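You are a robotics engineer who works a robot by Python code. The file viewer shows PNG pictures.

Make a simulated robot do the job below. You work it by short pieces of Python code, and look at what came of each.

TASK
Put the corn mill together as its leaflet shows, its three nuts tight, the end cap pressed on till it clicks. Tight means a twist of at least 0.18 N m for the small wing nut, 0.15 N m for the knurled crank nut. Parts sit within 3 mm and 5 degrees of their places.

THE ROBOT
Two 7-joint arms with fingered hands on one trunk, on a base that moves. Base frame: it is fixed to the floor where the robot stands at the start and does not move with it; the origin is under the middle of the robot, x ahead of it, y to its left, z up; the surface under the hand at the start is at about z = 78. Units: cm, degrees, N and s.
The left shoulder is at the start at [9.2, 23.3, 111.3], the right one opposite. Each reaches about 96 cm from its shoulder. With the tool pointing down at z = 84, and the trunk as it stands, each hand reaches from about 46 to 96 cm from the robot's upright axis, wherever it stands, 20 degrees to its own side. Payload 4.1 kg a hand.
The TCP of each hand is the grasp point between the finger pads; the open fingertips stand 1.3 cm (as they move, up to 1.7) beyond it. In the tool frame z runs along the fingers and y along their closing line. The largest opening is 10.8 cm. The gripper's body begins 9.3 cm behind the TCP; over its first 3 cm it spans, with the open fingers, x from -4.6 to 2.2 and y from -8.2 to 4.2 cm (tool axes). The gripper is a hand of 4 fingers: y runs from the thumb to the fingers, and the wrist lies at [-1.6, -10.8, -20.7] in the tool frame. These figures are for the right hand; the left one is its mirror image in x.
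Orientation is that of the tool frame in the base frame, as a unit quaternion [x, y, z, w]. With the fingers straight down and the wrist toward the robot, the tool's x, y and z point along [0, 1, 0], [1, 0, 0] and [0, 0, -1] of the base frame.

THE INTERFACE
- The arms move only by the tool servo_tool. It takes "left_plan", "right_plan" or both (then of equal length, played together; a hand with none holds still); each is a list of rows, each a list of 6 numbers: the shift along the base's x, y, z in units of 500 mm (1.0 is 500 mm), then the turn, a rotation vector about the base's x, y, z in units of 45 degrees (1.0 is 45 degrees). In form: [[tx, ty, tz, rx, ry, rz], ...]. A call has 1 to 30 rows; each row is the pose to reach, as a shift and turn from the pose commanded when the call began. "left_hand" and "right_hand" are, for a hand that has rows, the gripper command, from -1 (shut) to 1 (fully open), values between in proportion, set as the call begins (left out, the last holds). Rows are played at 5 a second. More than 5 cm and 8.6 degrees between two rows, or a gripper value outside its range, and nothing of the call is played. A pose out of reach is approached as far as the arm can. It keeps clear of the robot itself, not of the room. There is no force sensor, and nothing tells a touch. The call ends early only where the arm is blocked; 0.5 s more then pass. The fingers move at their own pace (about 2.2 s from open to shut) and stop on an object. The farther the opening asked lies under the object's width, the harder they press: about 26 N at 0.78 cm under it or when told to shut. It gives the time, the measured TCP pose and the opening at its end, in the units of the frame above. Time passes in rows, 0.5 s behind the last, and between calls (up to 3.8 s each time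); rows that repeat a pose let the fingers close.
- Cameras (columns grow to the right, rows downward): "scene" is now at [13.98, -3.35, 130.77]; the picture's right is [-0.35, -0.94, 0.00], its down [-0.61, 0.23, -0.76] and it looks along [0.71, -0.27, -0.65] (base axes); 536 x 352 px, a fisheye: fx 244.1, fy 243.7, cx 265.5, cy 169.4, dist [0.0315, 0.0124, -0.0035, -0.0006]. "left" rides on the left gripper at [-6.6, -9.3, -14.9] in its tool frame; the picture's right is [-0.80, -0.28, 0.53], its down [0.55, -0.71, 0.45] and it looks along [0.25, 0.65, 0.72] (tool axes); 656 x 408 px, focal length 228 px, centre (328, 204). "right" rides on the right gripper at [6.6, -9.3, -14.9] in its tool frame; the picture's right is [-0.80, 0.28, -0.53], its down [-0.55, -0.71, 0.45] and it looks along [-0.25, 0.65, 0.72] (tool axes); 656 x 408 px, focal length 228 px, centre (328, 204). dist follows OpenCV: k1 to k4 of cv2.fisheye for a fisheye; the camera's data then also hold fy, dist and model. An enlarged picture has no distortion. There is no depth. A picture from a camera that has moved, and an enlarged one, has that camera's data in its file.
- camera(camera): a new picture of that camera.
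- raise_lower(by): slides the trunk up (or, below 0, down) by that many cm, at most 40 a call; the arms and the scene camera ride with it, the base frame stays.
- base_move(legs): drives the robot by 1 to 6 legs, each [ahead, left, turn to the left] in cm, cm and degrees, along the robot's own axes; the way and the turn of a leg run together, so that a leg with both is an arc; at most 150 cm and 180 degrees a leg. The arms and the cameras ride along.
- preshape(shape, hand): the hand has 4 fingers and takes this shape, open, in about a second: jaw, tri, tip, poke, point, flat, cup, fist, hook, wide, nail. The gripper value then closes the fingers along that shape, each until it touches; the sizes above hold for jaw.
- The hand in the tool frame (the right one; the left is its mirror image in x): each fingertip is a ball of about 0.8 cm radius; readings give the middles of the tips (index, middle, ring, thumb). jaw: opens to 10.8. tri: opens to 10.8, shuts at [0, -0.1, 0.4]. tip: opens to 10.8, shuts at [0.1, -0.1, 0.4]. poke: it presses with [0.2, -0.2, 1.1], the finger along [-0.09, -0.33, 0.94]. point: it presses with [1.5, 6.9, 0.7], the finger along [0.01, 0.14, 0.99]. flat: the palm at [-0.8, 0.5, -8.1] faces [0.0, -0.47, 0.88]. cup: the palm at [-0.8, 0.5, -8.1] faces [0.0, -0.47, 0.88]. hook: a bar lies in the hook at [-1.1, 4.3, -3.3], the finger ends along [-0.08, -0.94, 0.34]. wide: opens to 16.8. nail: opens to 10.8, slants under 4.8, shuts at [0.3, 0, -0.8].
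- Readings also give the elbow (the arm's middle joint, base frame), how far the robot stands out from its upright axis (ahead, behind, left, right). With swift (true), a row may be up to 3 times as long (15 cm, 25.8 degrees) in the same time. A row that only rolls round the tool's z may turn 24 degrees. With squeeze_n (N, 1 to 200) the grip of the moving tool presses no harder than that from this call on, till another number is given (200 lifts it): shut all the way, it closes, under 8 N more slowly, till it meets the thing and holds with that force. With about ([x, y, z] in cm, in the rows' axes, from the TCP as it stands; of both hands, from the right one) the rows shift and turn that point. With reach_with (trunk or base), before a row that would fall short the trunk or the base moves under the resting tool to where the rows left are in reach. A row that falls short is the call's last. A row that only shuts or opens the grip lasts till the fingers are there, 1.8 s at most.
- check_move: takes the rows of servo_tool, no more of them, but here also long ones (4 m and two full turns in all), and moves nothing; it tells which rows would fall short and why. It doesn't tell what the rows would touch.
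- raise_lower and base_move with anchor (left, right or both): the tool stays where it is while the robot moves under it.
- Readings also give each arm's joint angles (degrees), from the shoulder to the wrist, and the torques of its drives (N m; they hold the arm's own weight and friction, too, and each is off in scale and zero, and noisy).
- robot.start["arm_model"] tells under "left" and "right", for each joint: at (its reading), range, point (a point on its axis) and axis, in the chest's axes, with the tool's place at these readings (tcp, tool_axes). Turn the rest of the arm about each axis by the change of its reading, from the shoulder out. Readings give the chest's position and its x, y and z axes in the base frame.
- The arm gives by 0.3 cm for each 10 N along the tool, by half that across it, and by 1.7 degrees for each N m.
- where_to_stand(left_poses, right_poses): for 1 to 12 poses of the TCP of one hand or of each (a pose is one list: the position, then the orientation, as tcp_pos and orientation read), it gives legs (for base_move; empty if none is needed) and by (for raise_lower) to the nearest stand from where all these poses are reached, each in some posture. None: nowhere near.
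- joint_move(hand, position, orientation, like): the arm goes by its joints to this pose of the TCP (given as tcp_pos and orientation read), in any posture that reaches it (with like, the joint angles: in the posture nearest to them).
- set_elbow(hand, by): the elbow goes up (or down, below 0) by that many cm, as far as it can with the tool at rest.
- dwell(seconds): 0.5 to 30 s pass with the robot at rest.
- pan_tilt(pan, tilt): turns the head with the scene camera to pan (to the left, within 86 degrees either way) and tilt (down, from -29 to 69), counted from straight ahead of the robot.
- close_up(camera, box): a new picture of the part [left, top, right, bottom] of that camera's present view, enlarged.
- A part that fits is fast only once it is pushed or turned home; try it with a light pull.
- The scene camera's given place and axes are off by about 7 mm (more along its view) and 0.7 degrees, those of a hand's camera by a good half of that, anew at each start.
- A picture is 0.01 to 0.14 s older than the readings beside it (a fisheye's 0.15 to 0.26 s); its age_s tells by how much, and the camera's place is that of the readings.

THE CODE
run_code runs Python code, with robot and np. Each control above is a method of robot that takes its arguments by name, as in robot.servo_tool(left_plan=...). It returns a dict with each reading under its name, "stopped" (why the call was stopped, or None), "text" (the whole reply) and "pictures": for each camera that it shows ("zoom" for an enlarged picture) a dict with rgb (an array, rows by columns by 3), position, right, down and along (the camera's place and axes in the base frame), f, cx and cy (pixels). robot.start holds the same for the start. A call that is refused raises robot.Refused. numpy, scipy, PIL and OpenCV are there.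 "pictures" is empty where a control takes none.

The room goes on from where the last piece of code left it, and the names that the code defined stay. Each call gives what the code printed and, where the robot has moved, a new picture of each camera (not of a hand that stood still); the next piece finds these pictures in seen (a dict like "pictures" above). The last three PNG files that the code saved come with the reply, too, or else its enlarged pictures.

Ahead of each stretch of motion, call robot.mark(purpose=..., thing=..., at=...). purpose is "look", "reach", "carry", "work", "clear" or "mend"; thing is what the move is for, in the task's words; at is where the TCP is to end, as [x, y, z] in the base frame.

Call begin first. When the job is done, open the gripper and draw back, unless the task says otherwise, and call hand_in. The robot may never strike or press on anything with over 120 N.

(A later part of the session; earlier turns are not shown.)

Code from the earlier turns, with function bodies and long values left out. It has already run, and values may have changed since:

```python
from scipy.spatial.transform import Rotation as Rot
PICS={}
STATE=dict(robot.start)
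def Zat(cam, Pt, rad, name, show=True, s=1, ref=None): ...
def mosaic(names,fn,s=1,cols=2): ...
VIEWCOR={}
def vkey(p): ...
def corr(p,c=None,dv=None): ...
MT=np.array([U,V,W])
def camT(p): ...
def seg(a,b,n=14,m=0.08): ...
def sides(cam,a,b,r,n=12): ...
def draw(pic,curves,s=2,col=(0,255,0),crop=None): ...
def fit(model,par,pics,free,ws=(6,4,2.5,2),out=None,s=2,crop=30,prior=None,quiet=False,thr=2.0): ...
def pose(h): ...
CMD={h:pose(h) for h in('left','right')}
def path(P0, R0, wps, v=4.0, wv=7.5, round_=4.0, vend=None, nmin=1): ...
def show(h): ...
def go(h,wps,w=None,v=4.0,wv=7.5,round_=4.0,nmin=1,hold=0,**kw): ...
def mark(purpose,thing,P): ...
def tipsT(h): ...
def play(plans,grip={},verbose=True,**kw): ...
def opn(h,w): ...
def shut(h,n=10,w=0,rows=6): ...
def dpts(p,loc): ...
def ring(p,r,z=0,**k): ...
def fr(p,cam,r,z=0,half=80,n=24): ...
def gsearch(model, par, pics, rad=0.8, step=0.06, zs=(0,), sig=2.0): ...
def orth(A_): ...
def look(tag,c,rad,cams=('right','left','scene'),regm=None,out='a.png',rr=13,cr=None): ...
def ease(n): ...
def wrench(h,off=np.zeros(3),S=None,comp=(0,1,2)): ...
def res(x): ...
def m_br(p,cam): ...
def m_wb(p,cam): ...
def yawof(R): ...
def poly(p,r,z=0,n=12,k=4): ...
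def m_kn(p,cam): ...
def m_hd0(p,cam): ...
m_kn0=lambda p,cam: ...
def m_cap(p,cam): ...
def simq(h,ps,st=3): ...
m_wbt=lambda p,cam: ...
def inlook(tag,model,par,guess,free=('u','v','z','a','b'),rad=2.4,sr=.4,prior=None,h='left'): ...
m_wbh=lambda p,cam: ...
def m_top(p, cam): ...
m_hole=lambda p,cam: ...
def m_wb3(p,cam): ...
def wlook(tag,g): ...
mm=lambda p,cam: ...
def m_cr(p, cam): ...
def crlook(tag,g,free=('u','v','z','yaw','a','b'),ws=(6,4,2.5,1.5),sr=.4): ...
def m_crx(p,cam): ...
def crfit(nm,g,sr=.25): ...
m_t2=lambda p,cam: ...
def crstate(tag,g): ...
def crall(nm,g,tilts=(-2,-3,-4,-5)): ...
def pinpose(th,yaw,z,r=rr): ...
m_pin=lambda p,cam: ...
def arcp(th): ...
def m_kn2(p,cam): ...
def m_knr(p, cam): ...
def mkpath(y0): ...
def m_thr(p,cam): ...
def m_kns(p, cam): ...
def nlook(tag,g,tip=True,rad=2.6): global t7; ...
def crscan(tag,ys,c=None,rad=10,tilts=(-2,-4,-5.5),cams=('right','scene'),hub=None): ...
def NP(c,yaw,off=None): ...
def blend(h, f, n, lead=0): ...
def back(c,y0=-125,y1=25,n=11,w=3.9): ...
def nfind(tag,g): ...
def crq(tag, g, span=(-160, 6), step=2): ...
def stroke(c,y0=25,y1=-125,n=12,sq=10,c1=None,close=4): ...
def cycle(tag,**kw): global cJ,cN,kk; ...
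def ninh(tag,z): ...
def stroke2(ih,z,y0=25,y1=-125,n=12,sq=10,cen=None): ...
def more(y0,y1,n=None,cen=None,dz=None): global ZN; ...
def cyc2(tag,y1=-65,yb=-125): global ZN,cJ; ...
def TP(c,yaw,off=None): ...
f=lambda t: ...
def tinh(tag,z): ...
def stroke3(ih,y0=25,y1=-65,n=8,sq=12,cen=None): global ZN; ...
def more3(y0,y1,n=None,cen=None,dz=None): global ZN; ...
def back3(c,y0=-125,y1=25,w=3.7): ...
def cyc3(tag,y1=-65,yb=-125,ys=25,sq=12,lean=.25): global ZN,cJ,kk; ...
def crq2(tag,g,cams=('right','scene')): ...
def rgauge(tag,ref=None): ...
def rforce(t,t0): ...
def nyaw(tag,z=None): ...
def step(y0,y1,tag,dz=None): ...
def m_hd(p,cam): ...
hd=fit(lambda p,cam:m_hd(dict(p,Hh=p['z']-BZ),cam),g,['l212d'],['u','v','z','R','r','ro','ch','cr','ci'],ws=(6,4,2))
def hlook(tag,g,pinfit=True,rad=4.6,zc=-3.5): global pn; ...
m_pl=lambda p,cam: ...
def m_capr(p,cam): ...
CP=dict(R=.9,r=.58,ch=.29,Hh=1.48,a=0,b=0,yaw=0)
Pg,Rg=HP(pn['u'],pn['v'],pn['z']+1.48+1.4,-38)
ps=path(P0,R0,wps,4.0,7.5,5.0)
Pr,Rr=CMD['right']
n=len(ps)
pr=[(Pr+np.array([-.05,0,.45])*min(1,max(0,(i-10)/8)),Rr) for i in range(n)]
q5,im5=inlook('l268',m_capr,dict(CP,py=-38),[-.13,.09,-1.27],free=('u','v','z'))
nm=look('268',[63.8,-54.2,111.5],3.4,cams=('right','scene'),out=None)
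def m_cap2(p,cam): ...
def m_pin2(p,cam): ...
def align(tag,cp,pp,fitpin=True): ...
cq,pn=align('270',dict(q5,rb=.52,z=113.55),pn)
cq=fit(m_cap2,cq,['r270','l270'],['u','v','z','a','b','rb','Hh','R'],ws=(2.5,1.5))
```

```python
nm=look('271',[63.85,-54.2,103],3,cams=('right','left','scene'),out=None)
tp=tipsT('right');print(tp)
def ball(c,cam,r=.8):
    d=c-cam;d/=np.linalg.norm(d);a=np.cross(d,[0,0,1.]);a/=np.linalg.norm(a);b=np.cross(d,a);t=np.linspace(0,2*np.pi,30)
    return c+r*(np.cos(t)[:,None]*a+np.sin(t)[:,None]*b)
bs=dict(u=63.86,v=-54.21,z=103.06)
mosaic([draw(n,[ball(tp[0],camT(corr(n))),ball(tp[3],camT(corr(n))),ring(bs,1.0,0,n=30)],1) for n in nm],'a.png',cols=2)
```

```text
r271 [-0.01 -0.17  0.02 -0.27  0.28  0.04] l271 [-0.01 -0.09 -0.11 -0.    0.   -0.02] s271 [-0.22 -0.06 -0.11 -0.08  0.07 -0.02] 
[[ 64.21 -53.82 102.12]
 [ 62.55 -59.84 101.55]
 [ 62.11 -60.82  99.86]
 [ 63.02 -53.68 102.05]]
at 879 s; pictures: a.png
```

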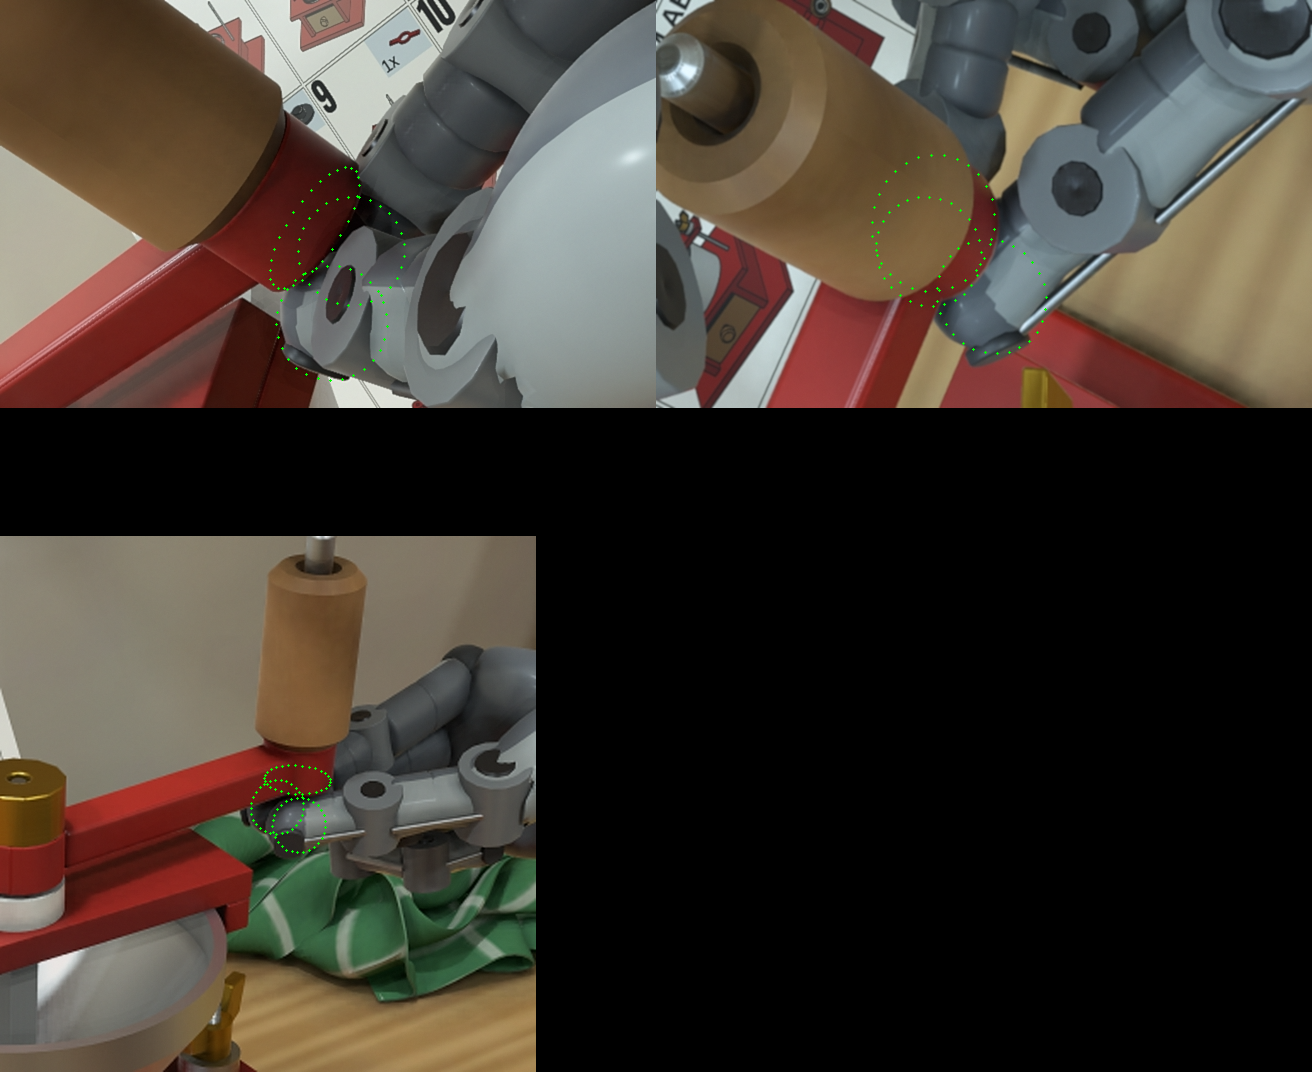

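```python
def corrmove(h,c,d,rv):
    # shift point c (T frame) by d and turn about it by rv (deg, T axes), on top of the present command
    P0,R0=CMD[h];Q=Rot.from_rotvec(np.radians(rv)).as_matrix();Pm=pose(h)[0]
    return P0+np.array(d)+(Q@(Pm-c)-(Pm-c)),MT.T@Q@MT@R0
b=dpts(cq,[[0,0,-cq['Hh']]])[0]
Pg,Rg=corrmove('left',b,[0.0,.12,-1.5],[2.6,2.0,0]);print(Pg,CMD['left'][0])
mark('carry','end cap',Pg)
ps=path(*CMD['left'],[(Pg,Rg)],.6,2);Pr,Rr=CMD['right'];pr=path(Pr,Rr,[(Pr+[.2,-.15,.17],Rr)],.2,2)
play({'left':ps,'right':pr})
cq,pn=align('272',dict(cq,v=cq['v']+.06,u=cq['u']+.05,z=cq['z']-1.5,a=0,b=0),pn)
```

```text
[ 63.93 -54.01 110.7 ] [ 63.94 -54.14 112.2 ]
left t 880.2 T [ 64.03 -54.03 110.7 ] err [ 0.09 -0.02 -0.  ] [-0.01  0.03  0.06] w 1.27 tips [[-0.32, 1.39, -0.8], [0.85, -0.23, -6.01], [2.74, -0.6, -6.77], [-0.09, -1.47, -0.86]] q [119.9, 2.7, -79.1, 54.9, 85.3, -70.5, 58.3]
right t 880.2 T [ 64.22 -54.49 102.18] err [-0.04 -0.15  0.01] [ 0.02 -0.01 -0.07] w 0.02 tips [[0.18, 0.53, 0.47], [-0.98, -0.33, -5.64], [-2.72, -0.69, -6.56], [0.1, -0.65, 0.4]] q [31.0, 41.1, 8.9, 73.7, -68.2, 72.0, -158.2]
r272 [-0.01 -0.04  0.02 -0.19  0.22  0.03] l272 [ 0.01  0.01 -0.01 -0.06  0.04 -0.01] s272 [-0.25 -0.06 -0.09 -0.07  0.11 -0.  ] 
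{'u': 63.97, 'v': -54.18, 'z': 110.42} med px 0.19
{'u': 64.31, 'v': -54.32} med px 0.18
{'u': 64.09, 'v': -54.03, 'z': 112.21, 'a': -0.26, 'b': -0.55} med px 0.4
cap bottom [ 64.1  -54.03 110.71] minus pin top [0.13 0.15 0.29]
at 880 s; pictures: scene, left, a.png
```

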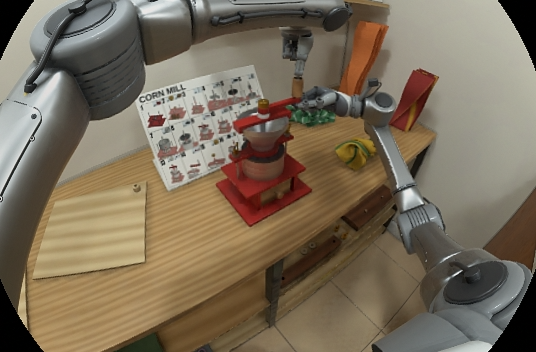

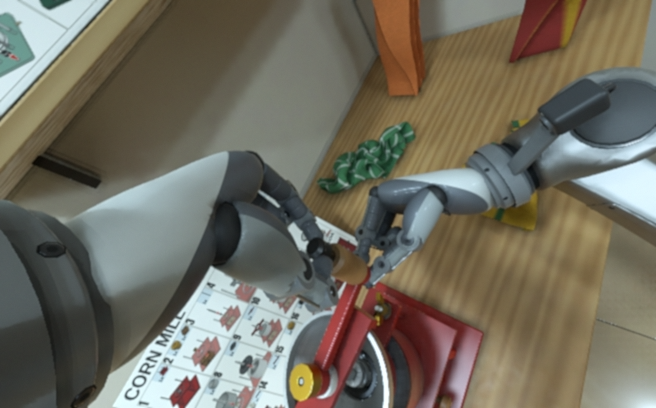

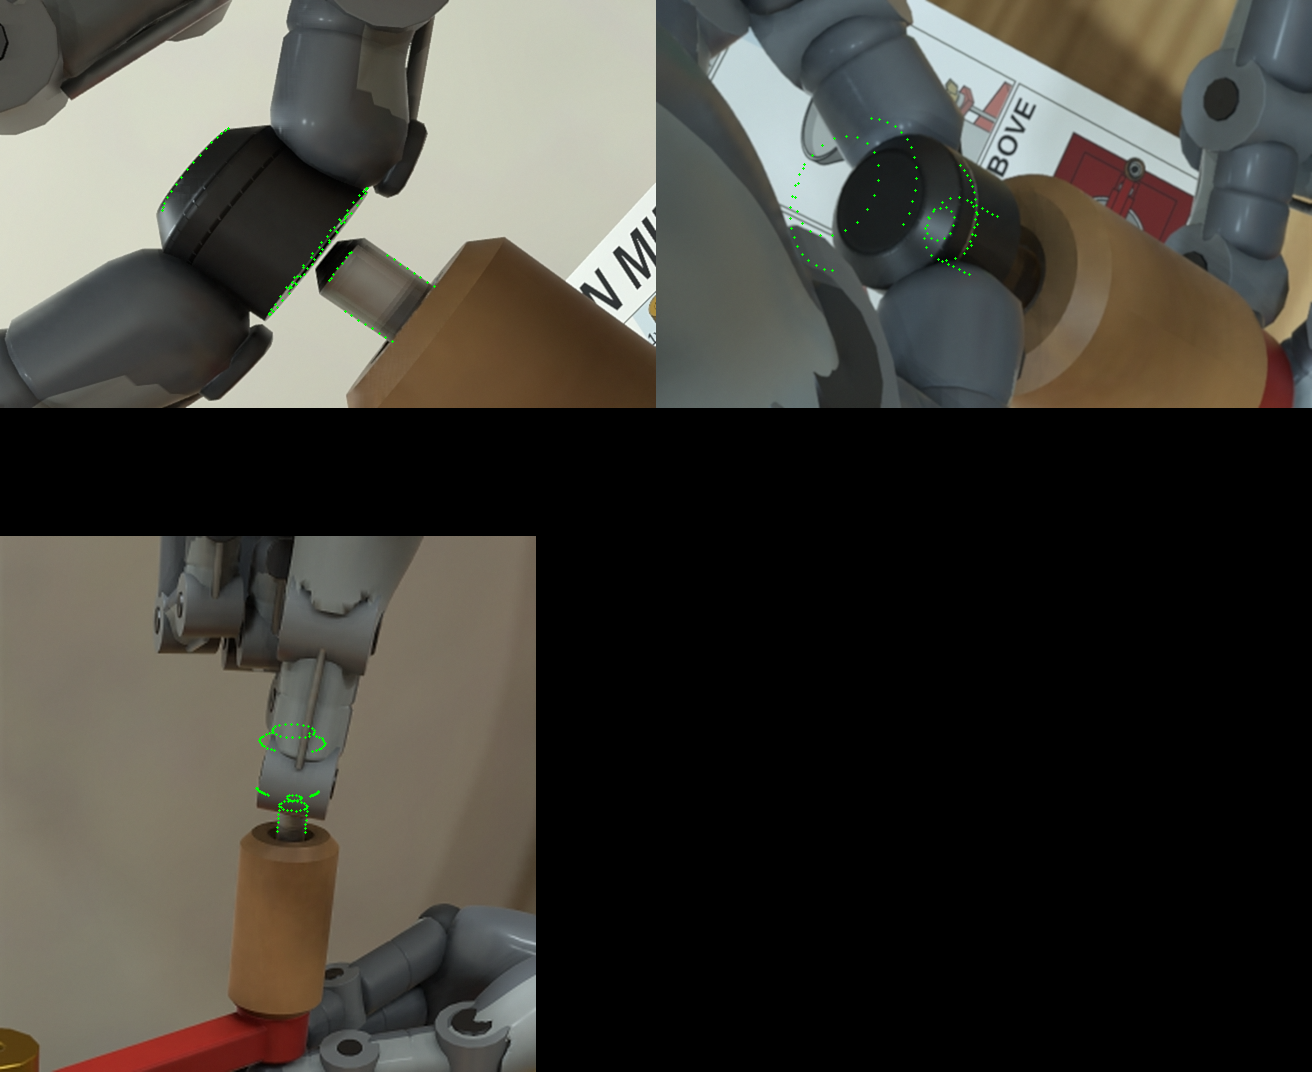

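```python
def m_pin3(p,cam):
    o=sides(cam,*dpts(p,[[0,0,-.3],[0,0,-1.0]]),.39,8)
    if cam[2]<p['z']+3:
        a,b_=dpts(p,[[0,0,0],[0,0,-.22]]);d=np.cross(b_-a,a-cam);d/=np.linalg.norm(d)
        o+=[seg(a+.22*d,b_+.37*d,5),seg(a-.22*d,b_-.37*d,5),seg(a-.15*d,a+.15*d,5)]
    return o
def m_ht(p,cam):
    o=sides(cam,*dpts(p,[[0,0,-.5],[0,0,-2.2]]),p['R'],10)+[fr(p,cam,p['R'],-p['ch'],60,14),fr(p,cam,p['R']-p['cr'],0,60,14)]
    if cam[2]>p['z']+3: o+=[fr(p,cam,p['ro'],0,60,10)]
    return o
nm=look('273',[63.9,-54.25,110.2],2.6,cams=('right','left','scene'),out=None)
hq=dict(hd,u=63.9,v=-54.25,z=109.5,a=0,b=0)
hq=gsearch(m_ht,hq,[nm[0],nm[2]],.25,.025,zs=(-.1,-.05,0,.05,.1));hq=fit(m_ht,hq,[nm[0],nm[2]],['u','v','z'],ws=(4,2.5,1.5))
hl=gsearch(m_ht,hq,[nm[1]],.25,.025);hl=fit(m_ht,hl,[nm[1]],['u','v'],ws=(4,2.5,1.5))
d=np.array([hq['u']-hl['u'],hq['v']-hl['v'],0]);P=PICS[nm[1]];Rc=orth(np.array([P['right'],P['down'],P['along']]).T)
VIEWCOR[vkey(P)]=VIEWCOR[vkey(P)]+np.r_[Rc.T@(MT.T@d),0,0,0]
pn=dict(pn,u=63.92,v=-54.25,z=110.6,a=0,b=0);pn=gsearch(m_pin3,pn,[nm[0],nm[2]],.2,.025,zs=(-.1,-.05,0,.05,.1));pn=fit(m_pin3,pn,[nm[0],nm[2]],['u','v','z'],ws=(4,2.5,1.5))
def m_cap3(p,cam):
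    if cam[2]<p['z']+1: return [fr(p,cam,p['R'],-p['Hh'],88,24),fr(p,cam,p['r'],0,75,16),fr(p,cam,p['R'],-p['ch'],60,12)]
    return m_capr(p,cam)
cq=dict(cq,u=63.87,v=-54.29,z=112.25,a=0,b=0);cq['ref']=dict(cq);cq=gsearch(m_cap3,cq,nm[:2],.25,.025,zs=(-.1,0,.1));cq=fit(m_cap3,cq,nm[:2],['u','v','z','a','b'],ws=(4,2.5,1.5))
b=dpts(cq,[[0,0,-cq['Hh']]])[0];print('cap bottom',b,'minus pin top',b-[pn['u'],pn['v'],pn['z']])
mosaic([draw(n,m_cap3(cq,camT(corr(n)))+m_pin3(pn,camT(corr(n)))+m_ht(hq,camT(corr(n))),1) for n in nm],'a.png',cols=2)
```

```text
r273 [-0.01 -0.03  0.02 -0.18  0.22  0.02] l273 [-0.47 -0.2  -0.67  0.    0.73  0.03] s273 [-0.24 -0.07 -0.1  -0.08  0.1  -0.01] 
{'u': 63.91, 'v': -54.11, 'z': 109.51} med px 0.6
{'u': 64.16, 'v': -54.09} med px 0.37
{'u': 63.97, 'v': -54.19, 'z': 110.62} med px 0.34
{'u': 63.92, 'v': -54.26, 'z': 112.19, 'a': 0.72, 'b': 0.06} med px 0.35
cap bottom [ 63.92 -54.24 110.69] minus pin top [-0.05 -0.05  0.07]
at 880 s; pictures: a.png
```

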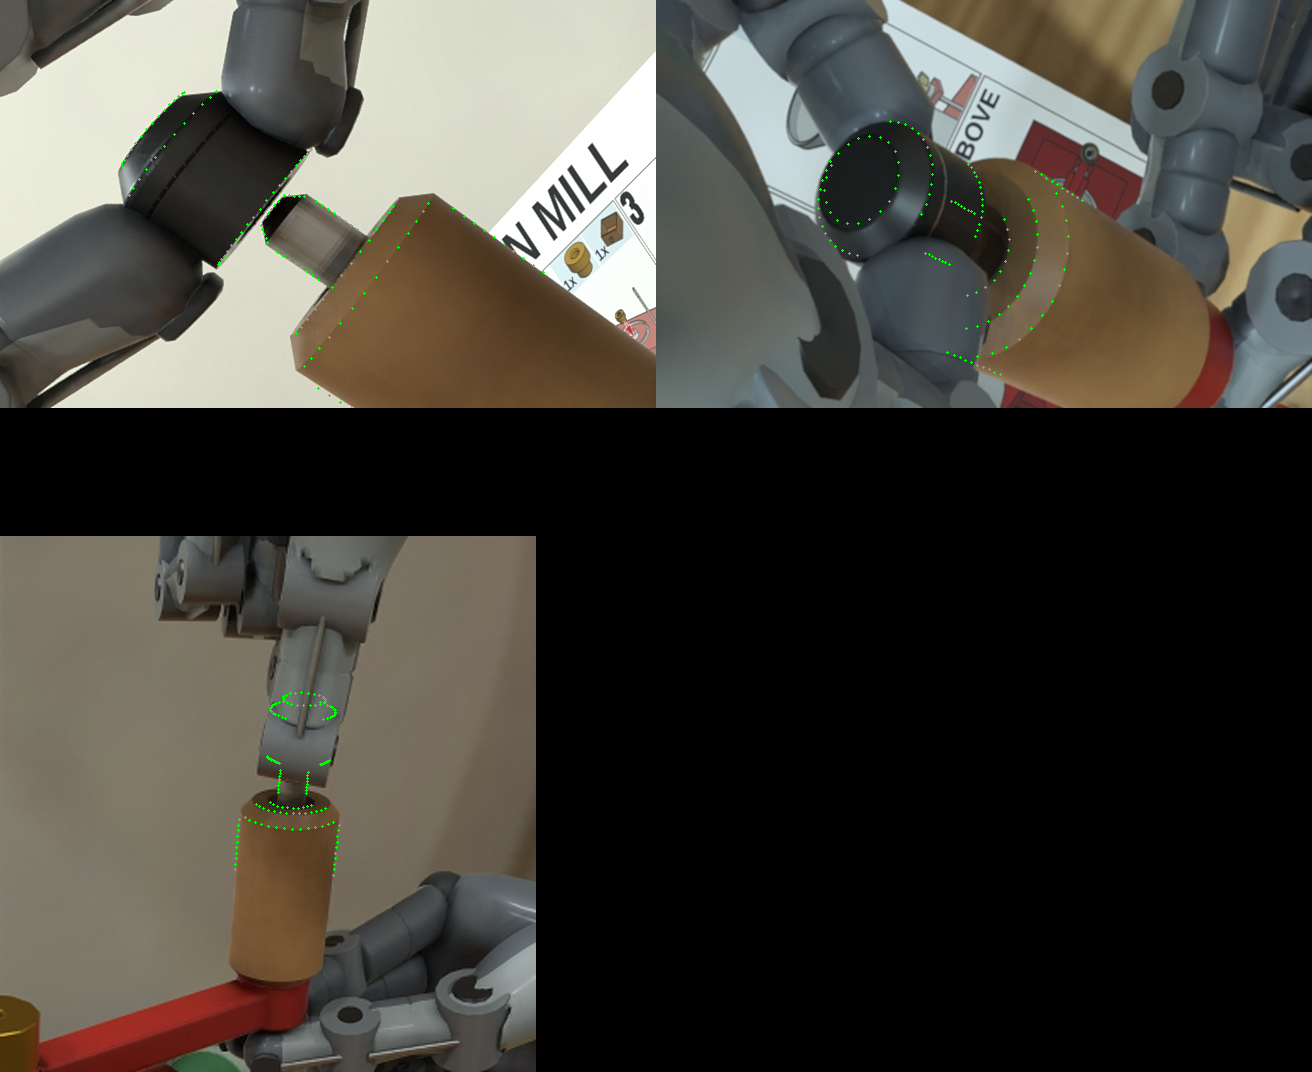

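```python
w0=wrench('left')[0];tl0=np.array(STATE['left_joint torques']);tr0=np.array(STATE['right_joint torques'])
P0,R0=CMD['left'];Pg=P0+[.02,.02,-.85];mark('carry','end cap',Pg)
go('left',[(Pg,R0)],v=.22)
print(w0,wrench('left')[0],rforce(np.array(STATE['right_joint torques']),tr0));show('right')
def side(tag,cp,pp,dz=0):
    nm=look(tag,[pp['u'],pp['v'],110.2],2.6,cams=('right','left','scene'),out=None)
    h=dict(hq);h=gsearch(m_ht,h,[nm[0],nm[2]],.25,.025,zs=(-.2,-.1,0,.1));h=fit(m_ht,h,[nm[0],nm[2]],['u','v','z'],ws=(4,2.5,1.5))
    c=dict(cp,z=cp['z']+dz);c['ref']=dict(c);c=gsearch(m_cap3,c,nm[:1],.1,.025,zs=np.arange(-.4,.41,.04));c=fit(m_cap3,c,nm[:1],['u','v','z','a','b'],ws=(4,2.5,1.5),prior={'u':(c['u'],.03),'v':(c['v'],.03)})
    print('gap to handle',round(c['z']-c['Hh']-h['z'],2))
    mosaic([draw(n,m_cap3(c,camT(corr(n)))+m_ht(h,camT(corr(n))),1) if n[0]!='l' else n for n in nm],'a.png',cols=2);return c,h
cq1,hq1=side('274',cq,pn,-.7)
```

```text
left t 881.9 T [ 63.96 -54.08 109.79] err [ 0.01 -0.09 -0.06] [ 0.06 -0.06 -0.05] w 1.33 tips [[-0.32, 1.39, -0.8], [0.85, -0.23, -6.01], [2.74, -0.6, -6.77], [-0.09, -1.47, -0.86]] q [119.2, 2.9, -79.5, 56.1, 84.5, -70.0, 59.2]
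[ 1.26 -0.51 -0.63] [ 0.47 -0.12  0.01] [-0.33 -0.56 -0.14]
right t 881.9 T [ 64.22 -54.49 102.18] err [-0.04 -0.15  0.01] [ 0.02 -0.01 -0.07] w 0.02 tips [[0.18, 0.53, 0.47], [-0.86, -0.47, -5.72], [-2.73, -0.67, -6.63], [0.1, -0.65, 0.4]] q [31.0, 41.1, 8.9, 73.7, -68.2, 72.0, -158.2]
r274 [-0.   -0.01  0.01 -0.15  0.2   0.03] l274 [-0.02 -0.01  0.05 -0.02  0.05 -0.18] s274 [-0.26 -0.07 -0.12 -0.08  0.1  -0.01] 
{'u': 63.84, 'v': -54.13, 'z': 109.5} med px 0.25
{'u': 63.87, 'v': -54.27, 'z': 111.36, 'a': 0.77, 'b': 0.44} med px 0.18
gap to handle 0.36
at 882 s; pictures: scene, left, a.png
```

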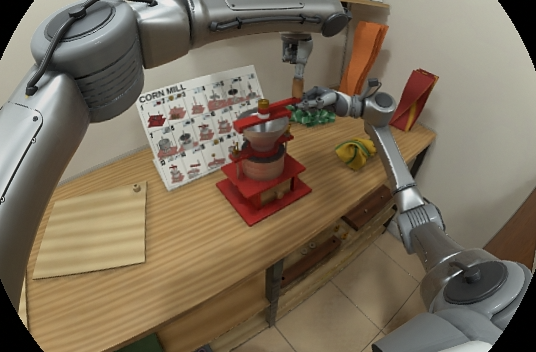

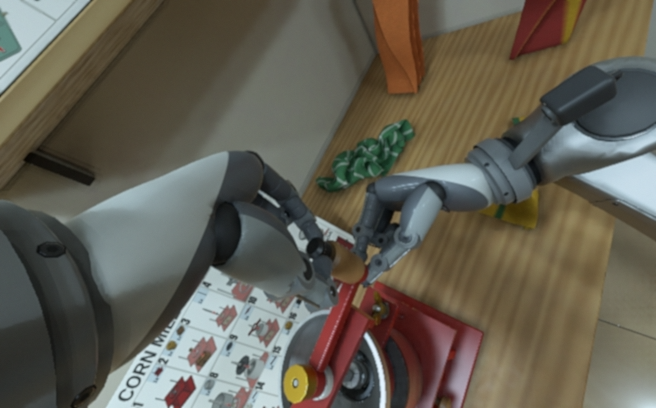

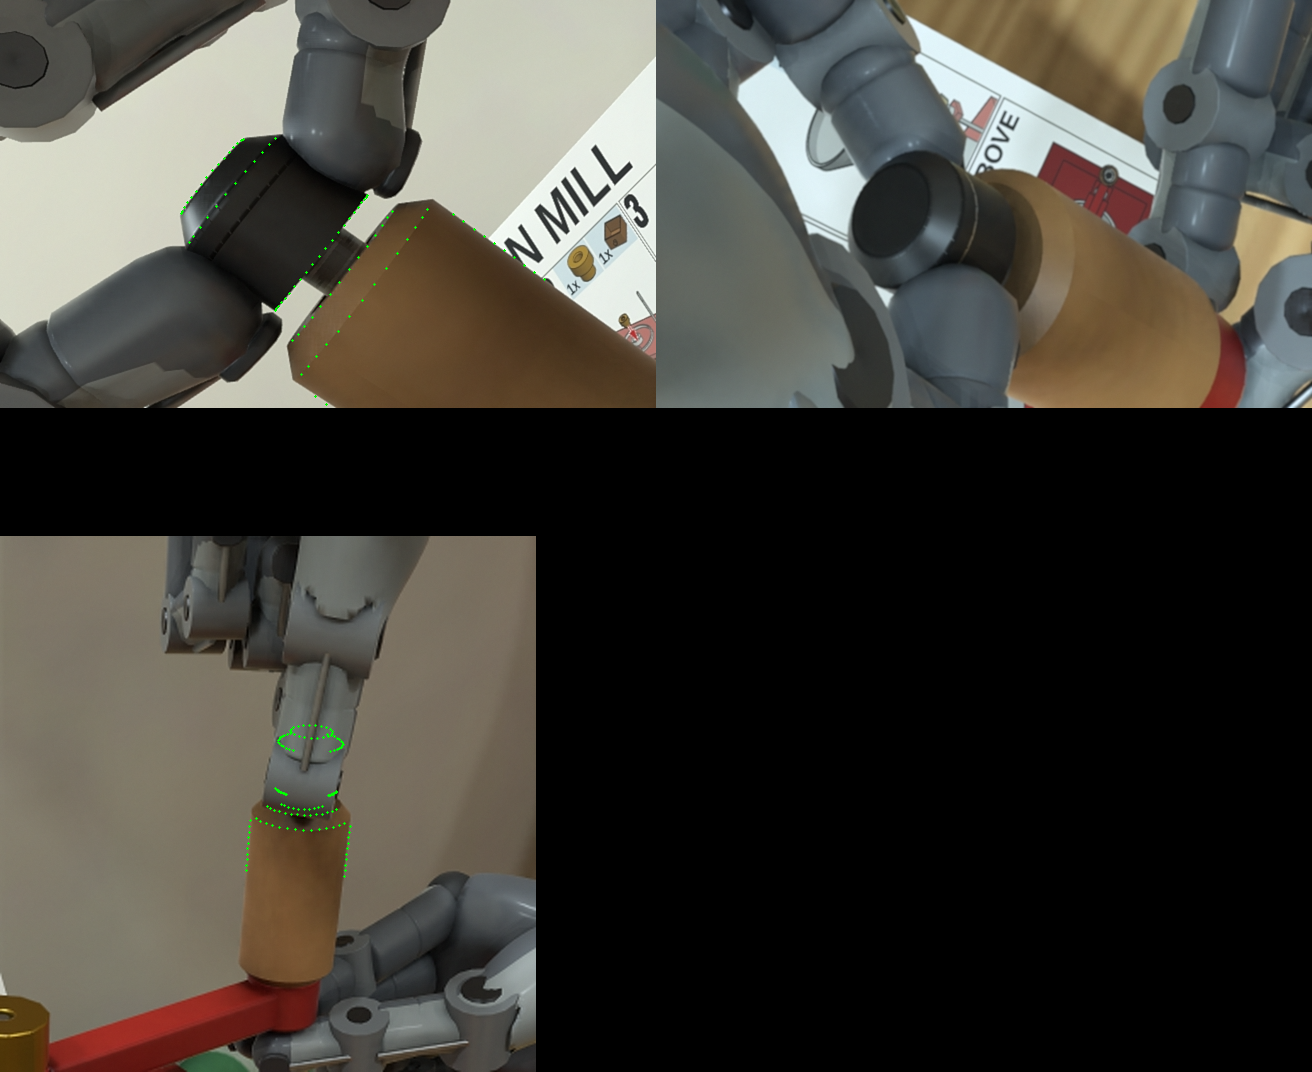

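```python
P0,R0=CMD['left'];mark('reach','end cap',P0+[0,0,2.15])
opn('left',2.7)
go('left',[(P0+[0,0,2.15],R0)],v=1.0)
shut('left',20,0,rows=1)
cq2,hq2=side('275',cq1,pn,0)
print(tipsT('left'))
```

```text
left t 883.4 T [ 63.96 -54.08 109.8 ] err [ 0.01 -0.09 -0.05] [-0.03 -0.13 -0.05] w 2.65 tips [[-0.16, 2.03, -0.65], [0.93, -0.37, -5.24], [2.68, -0.71, -6.0], [0.03, -2.24, -0.89]] q [119.2, 2.9, -79.5, 56.1, 84.5, -70.0, 59.2]
left t 884.5 T [ 63.94 -54.11 112.05] err [-0.01 -0.12  0.05] [-0.08  0.12  0.17] w 2.66 tips [[-0.16, 2.03, -0.65], [0.92, -0.38, -5.13], [2.72, -0.66, -6.01], [0.03, -2.24, -0.89]] q [120.7, 2.2, -77.8, 52.5, 85.8, -71.6, 56.4]
left t 886.0 T [ 63.89 -54.1  112.01] err [-0.06 -0.11  0.01] [-0.1  -0.04  0.06] w 0.0 tips [[-0.26, 0.48, -0.82], [0.91, -0.37, -5.31], [2.68, -0.69, -6.25], [-0.29, -0.59, -0.89]] q [120.7, 2.3, -77.8, 52.7, 85.7, -71.6, 56.5]
r275 [-0.02 -0.03  0.02 -0.18  0.22  0.03] l275 [-0.02 -0.01 -0.04 -0.05  0.02 -0.  ] s275 [-0.28 -0.05 -0.11 -0.07  0.12 -0.01] 
{'u': 63.86, 'v': -54.1, 'z': 109.51} med px 0.46
{'u': 63.86, 'v': -54.26, 'z': 111.34, 'a': -0.12, 'b': 0.63} med px 0.36
gap to handle 0.33
[[ 64.1  -54.61 112.83]
 [ 64.08 -53.2  117.33]
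 [ 64.91 -51.62 118.3 ]
 [ 63.24 -53.97 112.89]]
at 886 s; pictures: scene, left, a.png
```

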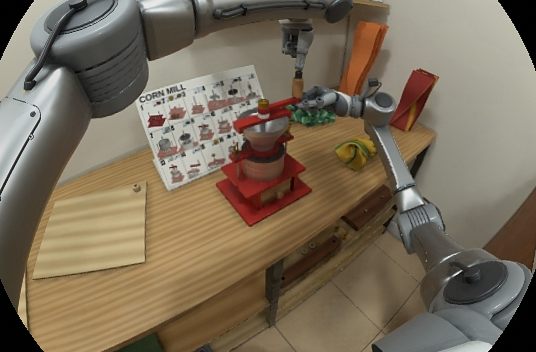

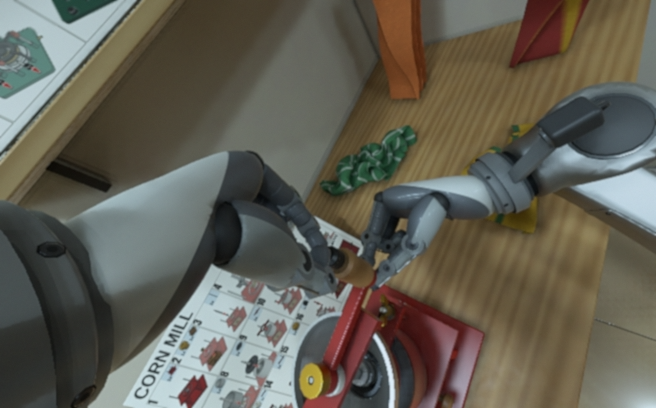

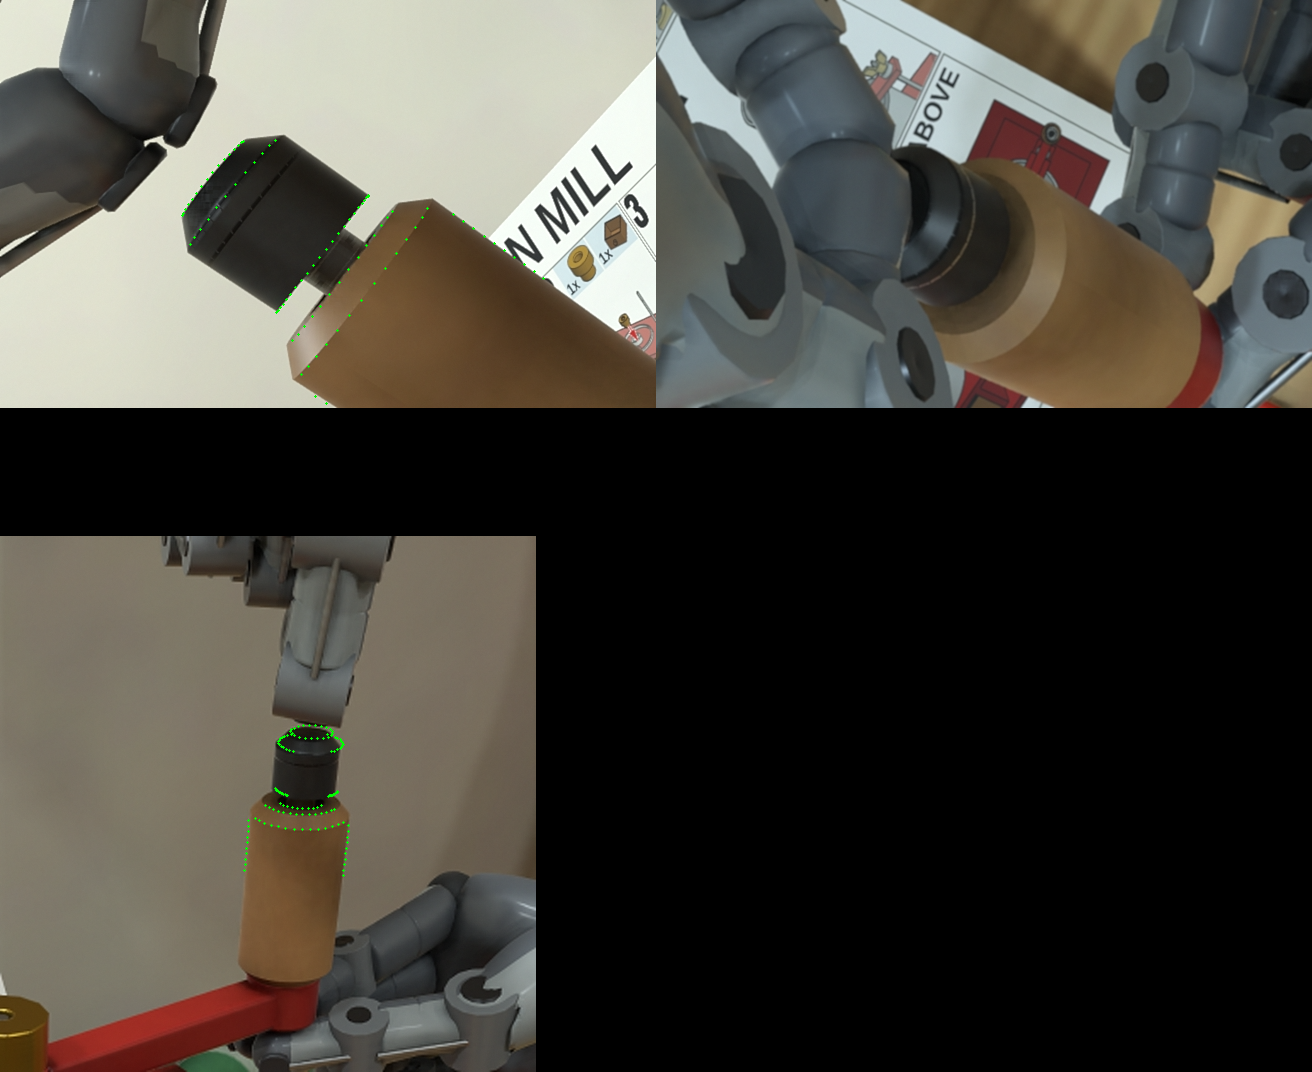

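```python
PL,RL=CMD['left'];PR,RR=CMD['right'];tr0=np.array(STATE['right_joint torques']);w0=wrench('left')[0]
PL=PL+[.08,.05,-.45]
mark('work','end cap',PL+[0,0,-.7])
def press(d0,d1,n,k=.55,pre=[]):
    pl=pre+[(PL+[0,0,-(d0+(d1-d0)*t)],RL) for t in ease(n)]
    pr=[CMD['right']]*len(pre)+[(PR+[0,0,k*max(0,d0+(d1-d0)*t-.1)],RR) for t in ease(n)]
    play({'left':pl,'right':pr},squeeze_n=20)
    print('left F',wrench('left')[0]-w0,'right F',rforce(np.array(STATE['right_joint torques']),tr0))
press(0,.7,6,pre=[(PL+[0,0,.2],RL),(PL,RL)])
cq3,hq3=side('276',cq2,pn,-.1)
```

```text
left t 888.1 T [ 64.04 -53.94 111.22] err [ 0.   -0.    0.37] [-0.35 -0.09  0.06] w 0.0 tips [[-0.4, 0.39, -0.96], [0.95, -0.2, -6.3], [2.74, -0.47, -7.08], [-0.29, -0.52, -1.0]] q [119.9, 2.8, -78.2, 54.5, 84.7, -71.0, 57.9]
right t 888.1 T [ 64.14 -54.3  102.33] err [-0.12  0.04 -0.17] [ 0.02 -0.01 -0.07] w 0.02 tips [[0.27, 0.46, 0.41], [-0.89, -0.41, -5.52], [-2.64, -0.73, -6.35], [0.07, -0.77, 0.37]] q [31.2, 41.2, 8.8, 73.7, -68.2, 72.0, -158.0]
left F [ 0.32  1.92 -8.22] right F [1.85 0.58 4.77]
r276 [-0.09 -0.05 -0.01 -0.11  0.21  0.05] l276 [-0.02 -0.01 -0.02 -0.02 -0.02 -0.03] s276 [-0.23 -0.05 -0.14 -0.07  0.08 -0.01] 
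{'u': 63.56, 'v': -53.82, 'z': 109.61} med px 0.25
{'u': 63.88, 'v': -54.36, 'z': 111.21, 'a': 3.99, 'b': -0.49} med px 0.21
gap to handle 0.11
at 888 s; pictures: scene, left, a.png
```

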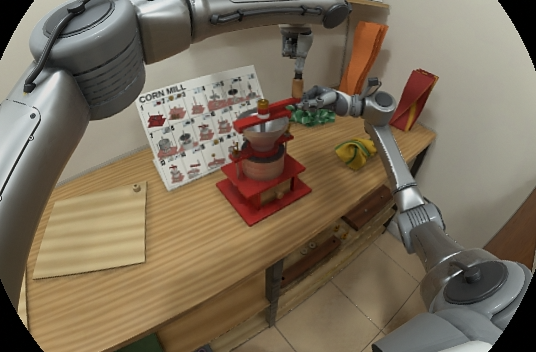

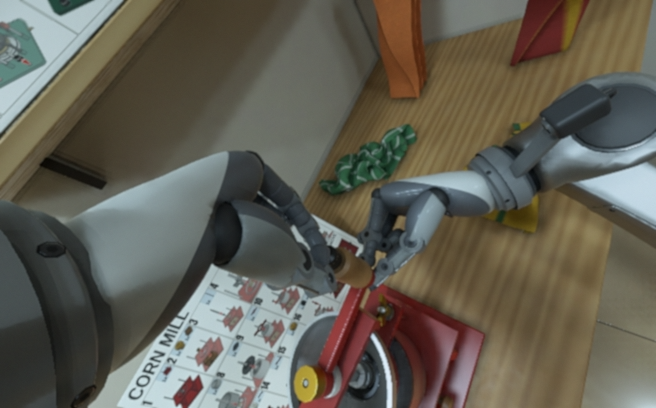

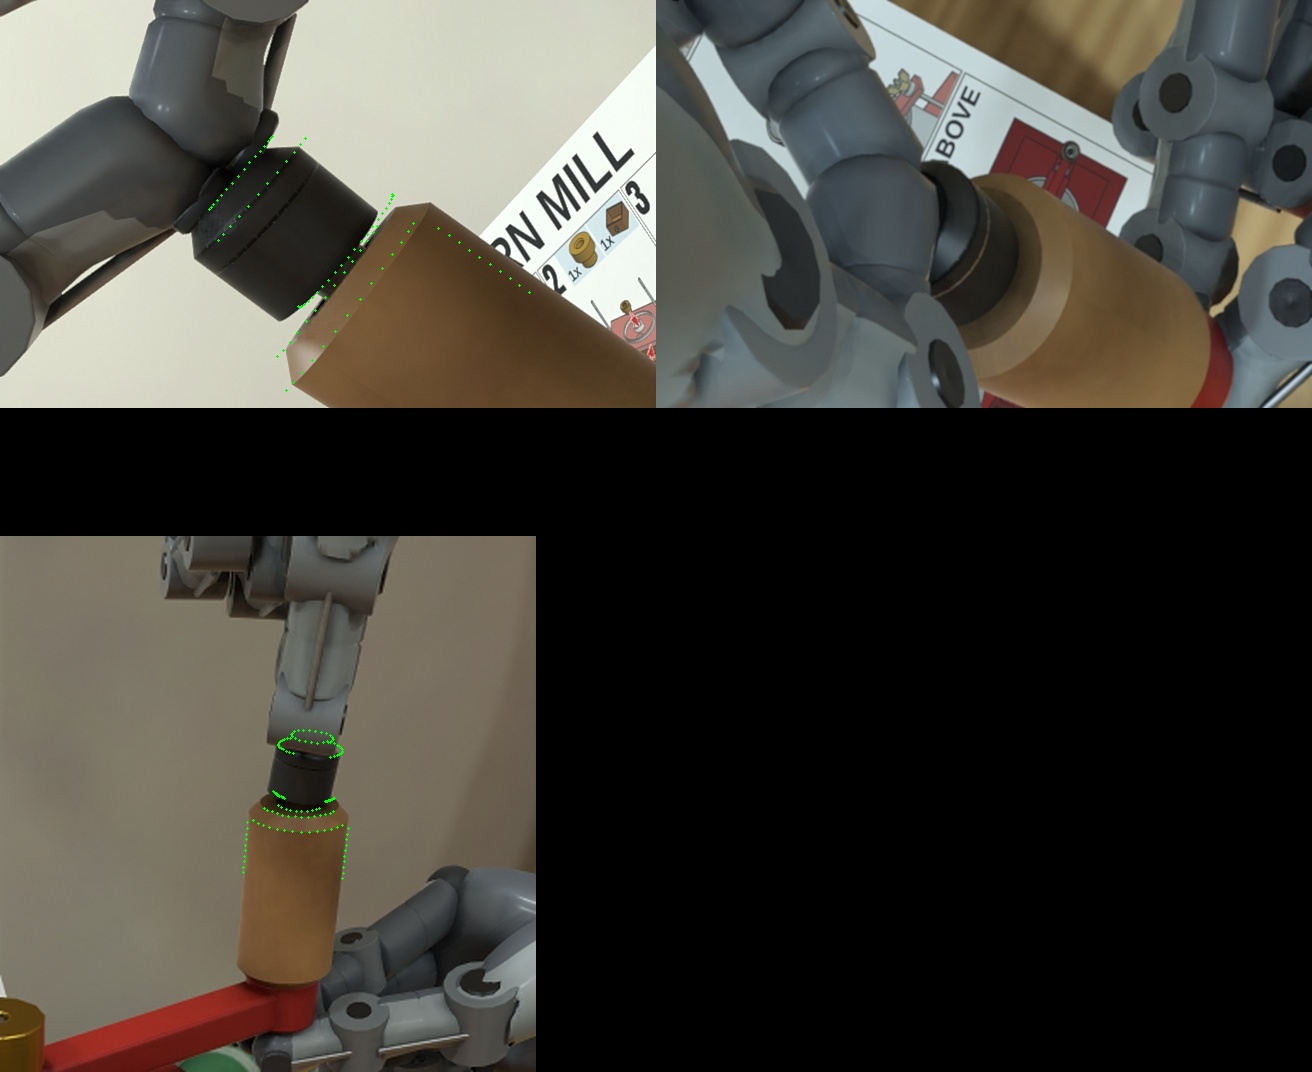

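```python
Zat('right',[63.75,-54.0,109.8],1.3,'r277a',False)
mark('work','end cap',PL+[0,0,-1.25])
press(.7,1.25,5,k=.55)
Zat('right',[63.75,-54.0,109.8],1.3,'r277b',False)
nm=look('277',[63.6,-47,104],9,cams=('right','scene'),out=None)
mosaic(['r277a','r277b']+nm,'a.png',cols=2)
```

```text
left t 889.6 T [ 64.18 -54.03 111.1 ] err [ 0.14 -0.09  0.8 ] [-0.45 -0.15  0.06] w 0.0 tips [[-0.4, 0.39, -0.96], [0.95, -0.2, -6.3], [2.74, -0.47, -7.08], [-0.32, -0.54, -1.04]] q [119.7, 2.8, -78.1, 54.6, 84.5, -70.9, 58.0]
right t 889.6 T [ 64.04 -54.3  102.47] err [-0.23  0.04 -0.33] [-0.01  0.21 -0.08] w 0.02 tips [[0.27, 0.46, 0.41], [-0.89, -0.41, -5.13], [-2.73, -0.65, -6.05], [0.09, -0.81, 0.45]] q [31.2, 41.3, 8.8, 73.9, -68.2, 72.0, -157.8]
left F [  1.03  -0.04 -18.06] right F [ 1.11  2.84 13.99]
r277 [ 0.04 -0.04  0.   -0.01  0.17  0.01] s277 [-0.26 -0.05 -0.12 -0.07  0.11 -0.02]
at 890 s; pictures: scene, a.png
```

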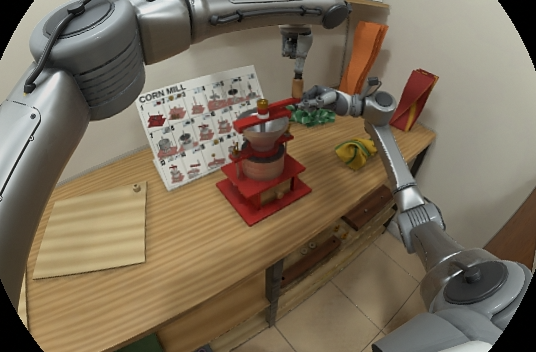

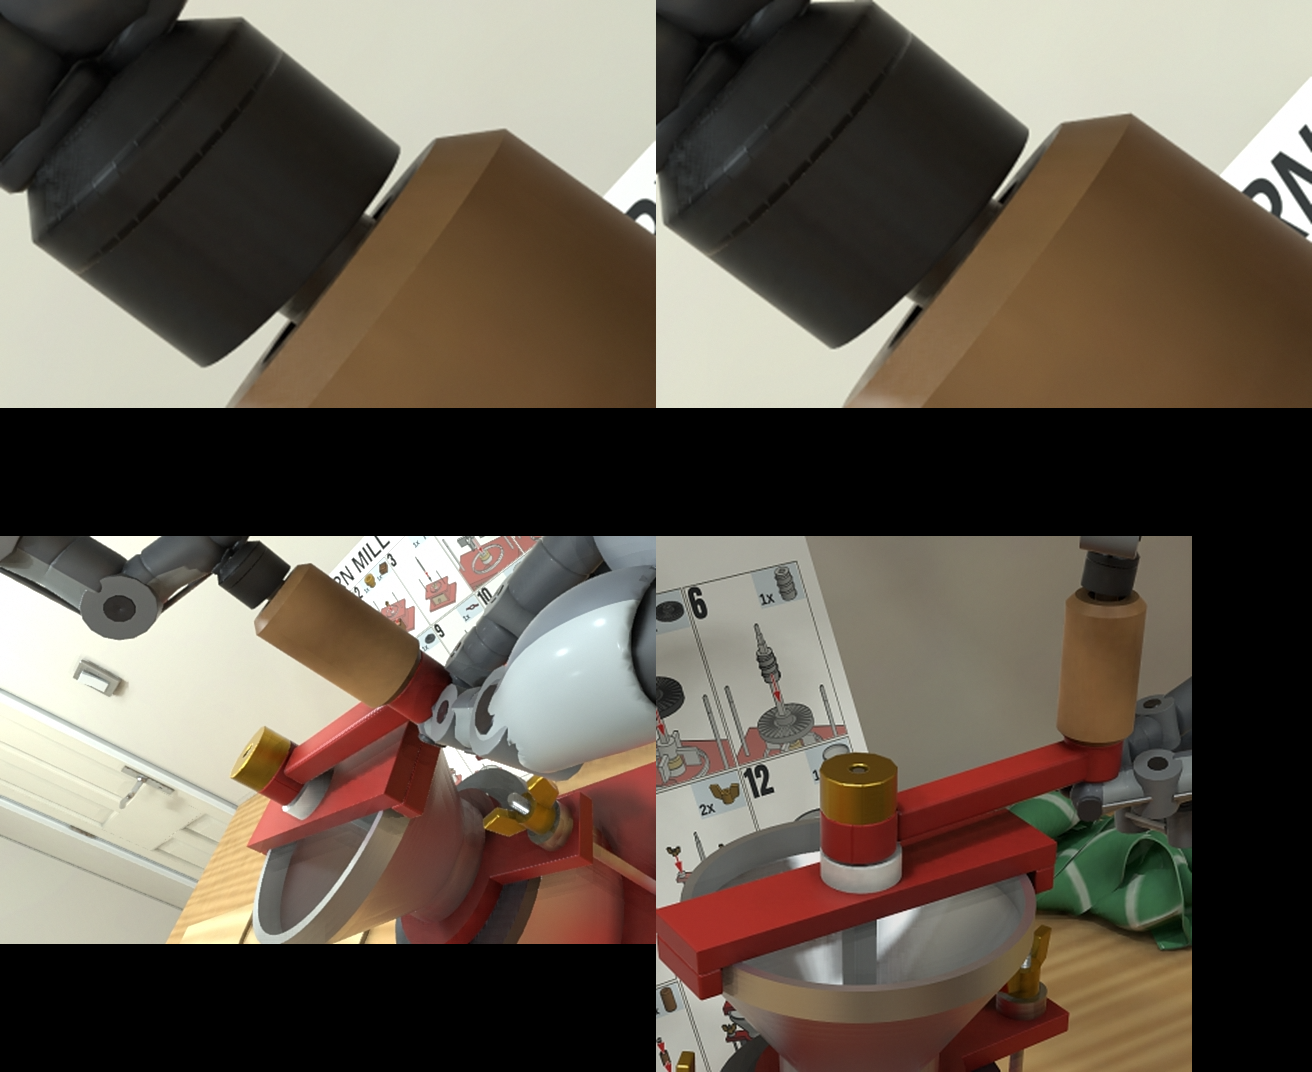

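```python
mark('reach','end cap',PL+[0,0,.25])
pl=[(PL+[0,0,-(1.25+(-.25-1.25)*t)],RL) for t in ease(6)]
pr=[(PR+[0,0,.55*max(0,(1.25+(-.25-1.25)*t)-.1)-.2*t],RR) for t in ease(6)]
play({'left':pl,'right':pr},squeeze_n=6)
Zat('right',[63.8,-54.1,109.8],1.3,'r278a',False)
nm=look('278',[63.8,-54.15,110.2],2.6,cams=('right','left','scene'),out=None)
h=dict(hq,u=63.8,v=-54.1);h=gsearch(m_ht,h,[nm[0],nm[2]],.4,.03,zs=(-.2,-.1,0,.1));h=fit(m_ht,h,[nm[0],nm[2]],['u','v','z'],ws=(4,2.5,1.5))
def m_cap4(p,cam):
    o=sides(cam,*dpts(p,[[0,0,-.4],[0,0,-1.4]]),p['R'],8)
    return o+[fr(p,cam,p['R'],-p['Hh'],80,24),fr(p,cam,p['R'],-p['ch'],60,12)]+([fr(p,cam,p['r'],0,75,16)] if cam[2]<p['z']+1 else [])
c=dict(cq2,u=h['u'],v=h['v'],z=h['z']+1.6,a=0,b=0);c=gsearch(m_cap4,c,[nm[0],nm[2]],.3,.03,zs=(-.1,0,.1));c=fit(m_cap4,c,[nm[0],nm[2]],['u','v','z','a','b'],ws=(4,2.5,1.5))
print('gap',c['z']-c['Hh']-h['z']);cq4,hq4=c,h
mosaic([draw(n,m_cap4(c,camT(corr(n)))+m_ht(h,camT(corr(n))),1) for n in (nm[0],nm[2])]+['r278a',nm[1]],'a.png',cols=2)
```

```text
left t 891.3 T [ 64.11 -53.95 111.65] err [ 0.08 -0.   -0.15] [-0.1  -0.04  0.06] w 0.0 tips [[-0.33, 0.48, -0.65], [0.95, -0.2, -6.3], [2.74, -0.47, -7.08], [-0.21, -0.62, -0.86]] q [120.9, 2.5, -78.8, 53.0, 86.4, -71.0, 56.7]
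right t 891.3 T [ 64.1  -54.3  101.98] err [-0.16  0.04  0.01] [ 0.12  0.11 -0.08] w 0.02 tips [[0.27, 0.46, 0.41], [-0.89, -0.41, -5.13], [-2.71, -0.82, -5.92], [0.09, -0.81, 0.45]] q [30.9, 41.0, 8.9, 73.7, -68.0, 71.9, -158.4]
(moved)r278 [ 0.03 -0.1   0.02  0.01  0.04 -0.05] l278 [-0.03 -0.02 -0.03 -0.02  0.05 -0.03] s278 [-0.25 -0.07 -0.11 -0.09  0.11 -0.02] 
{'u': 63.67, 'v': -54.19, 'z': 109.47} med px 0.6
{'u': 63.74, 'v': -54.35, 'z': 111.17, 'a': 2.32, 'b': 0.84} med px 0.45
gap 0.2008121727175478
at 892 s; pictures: scene, right, left, a.png
```

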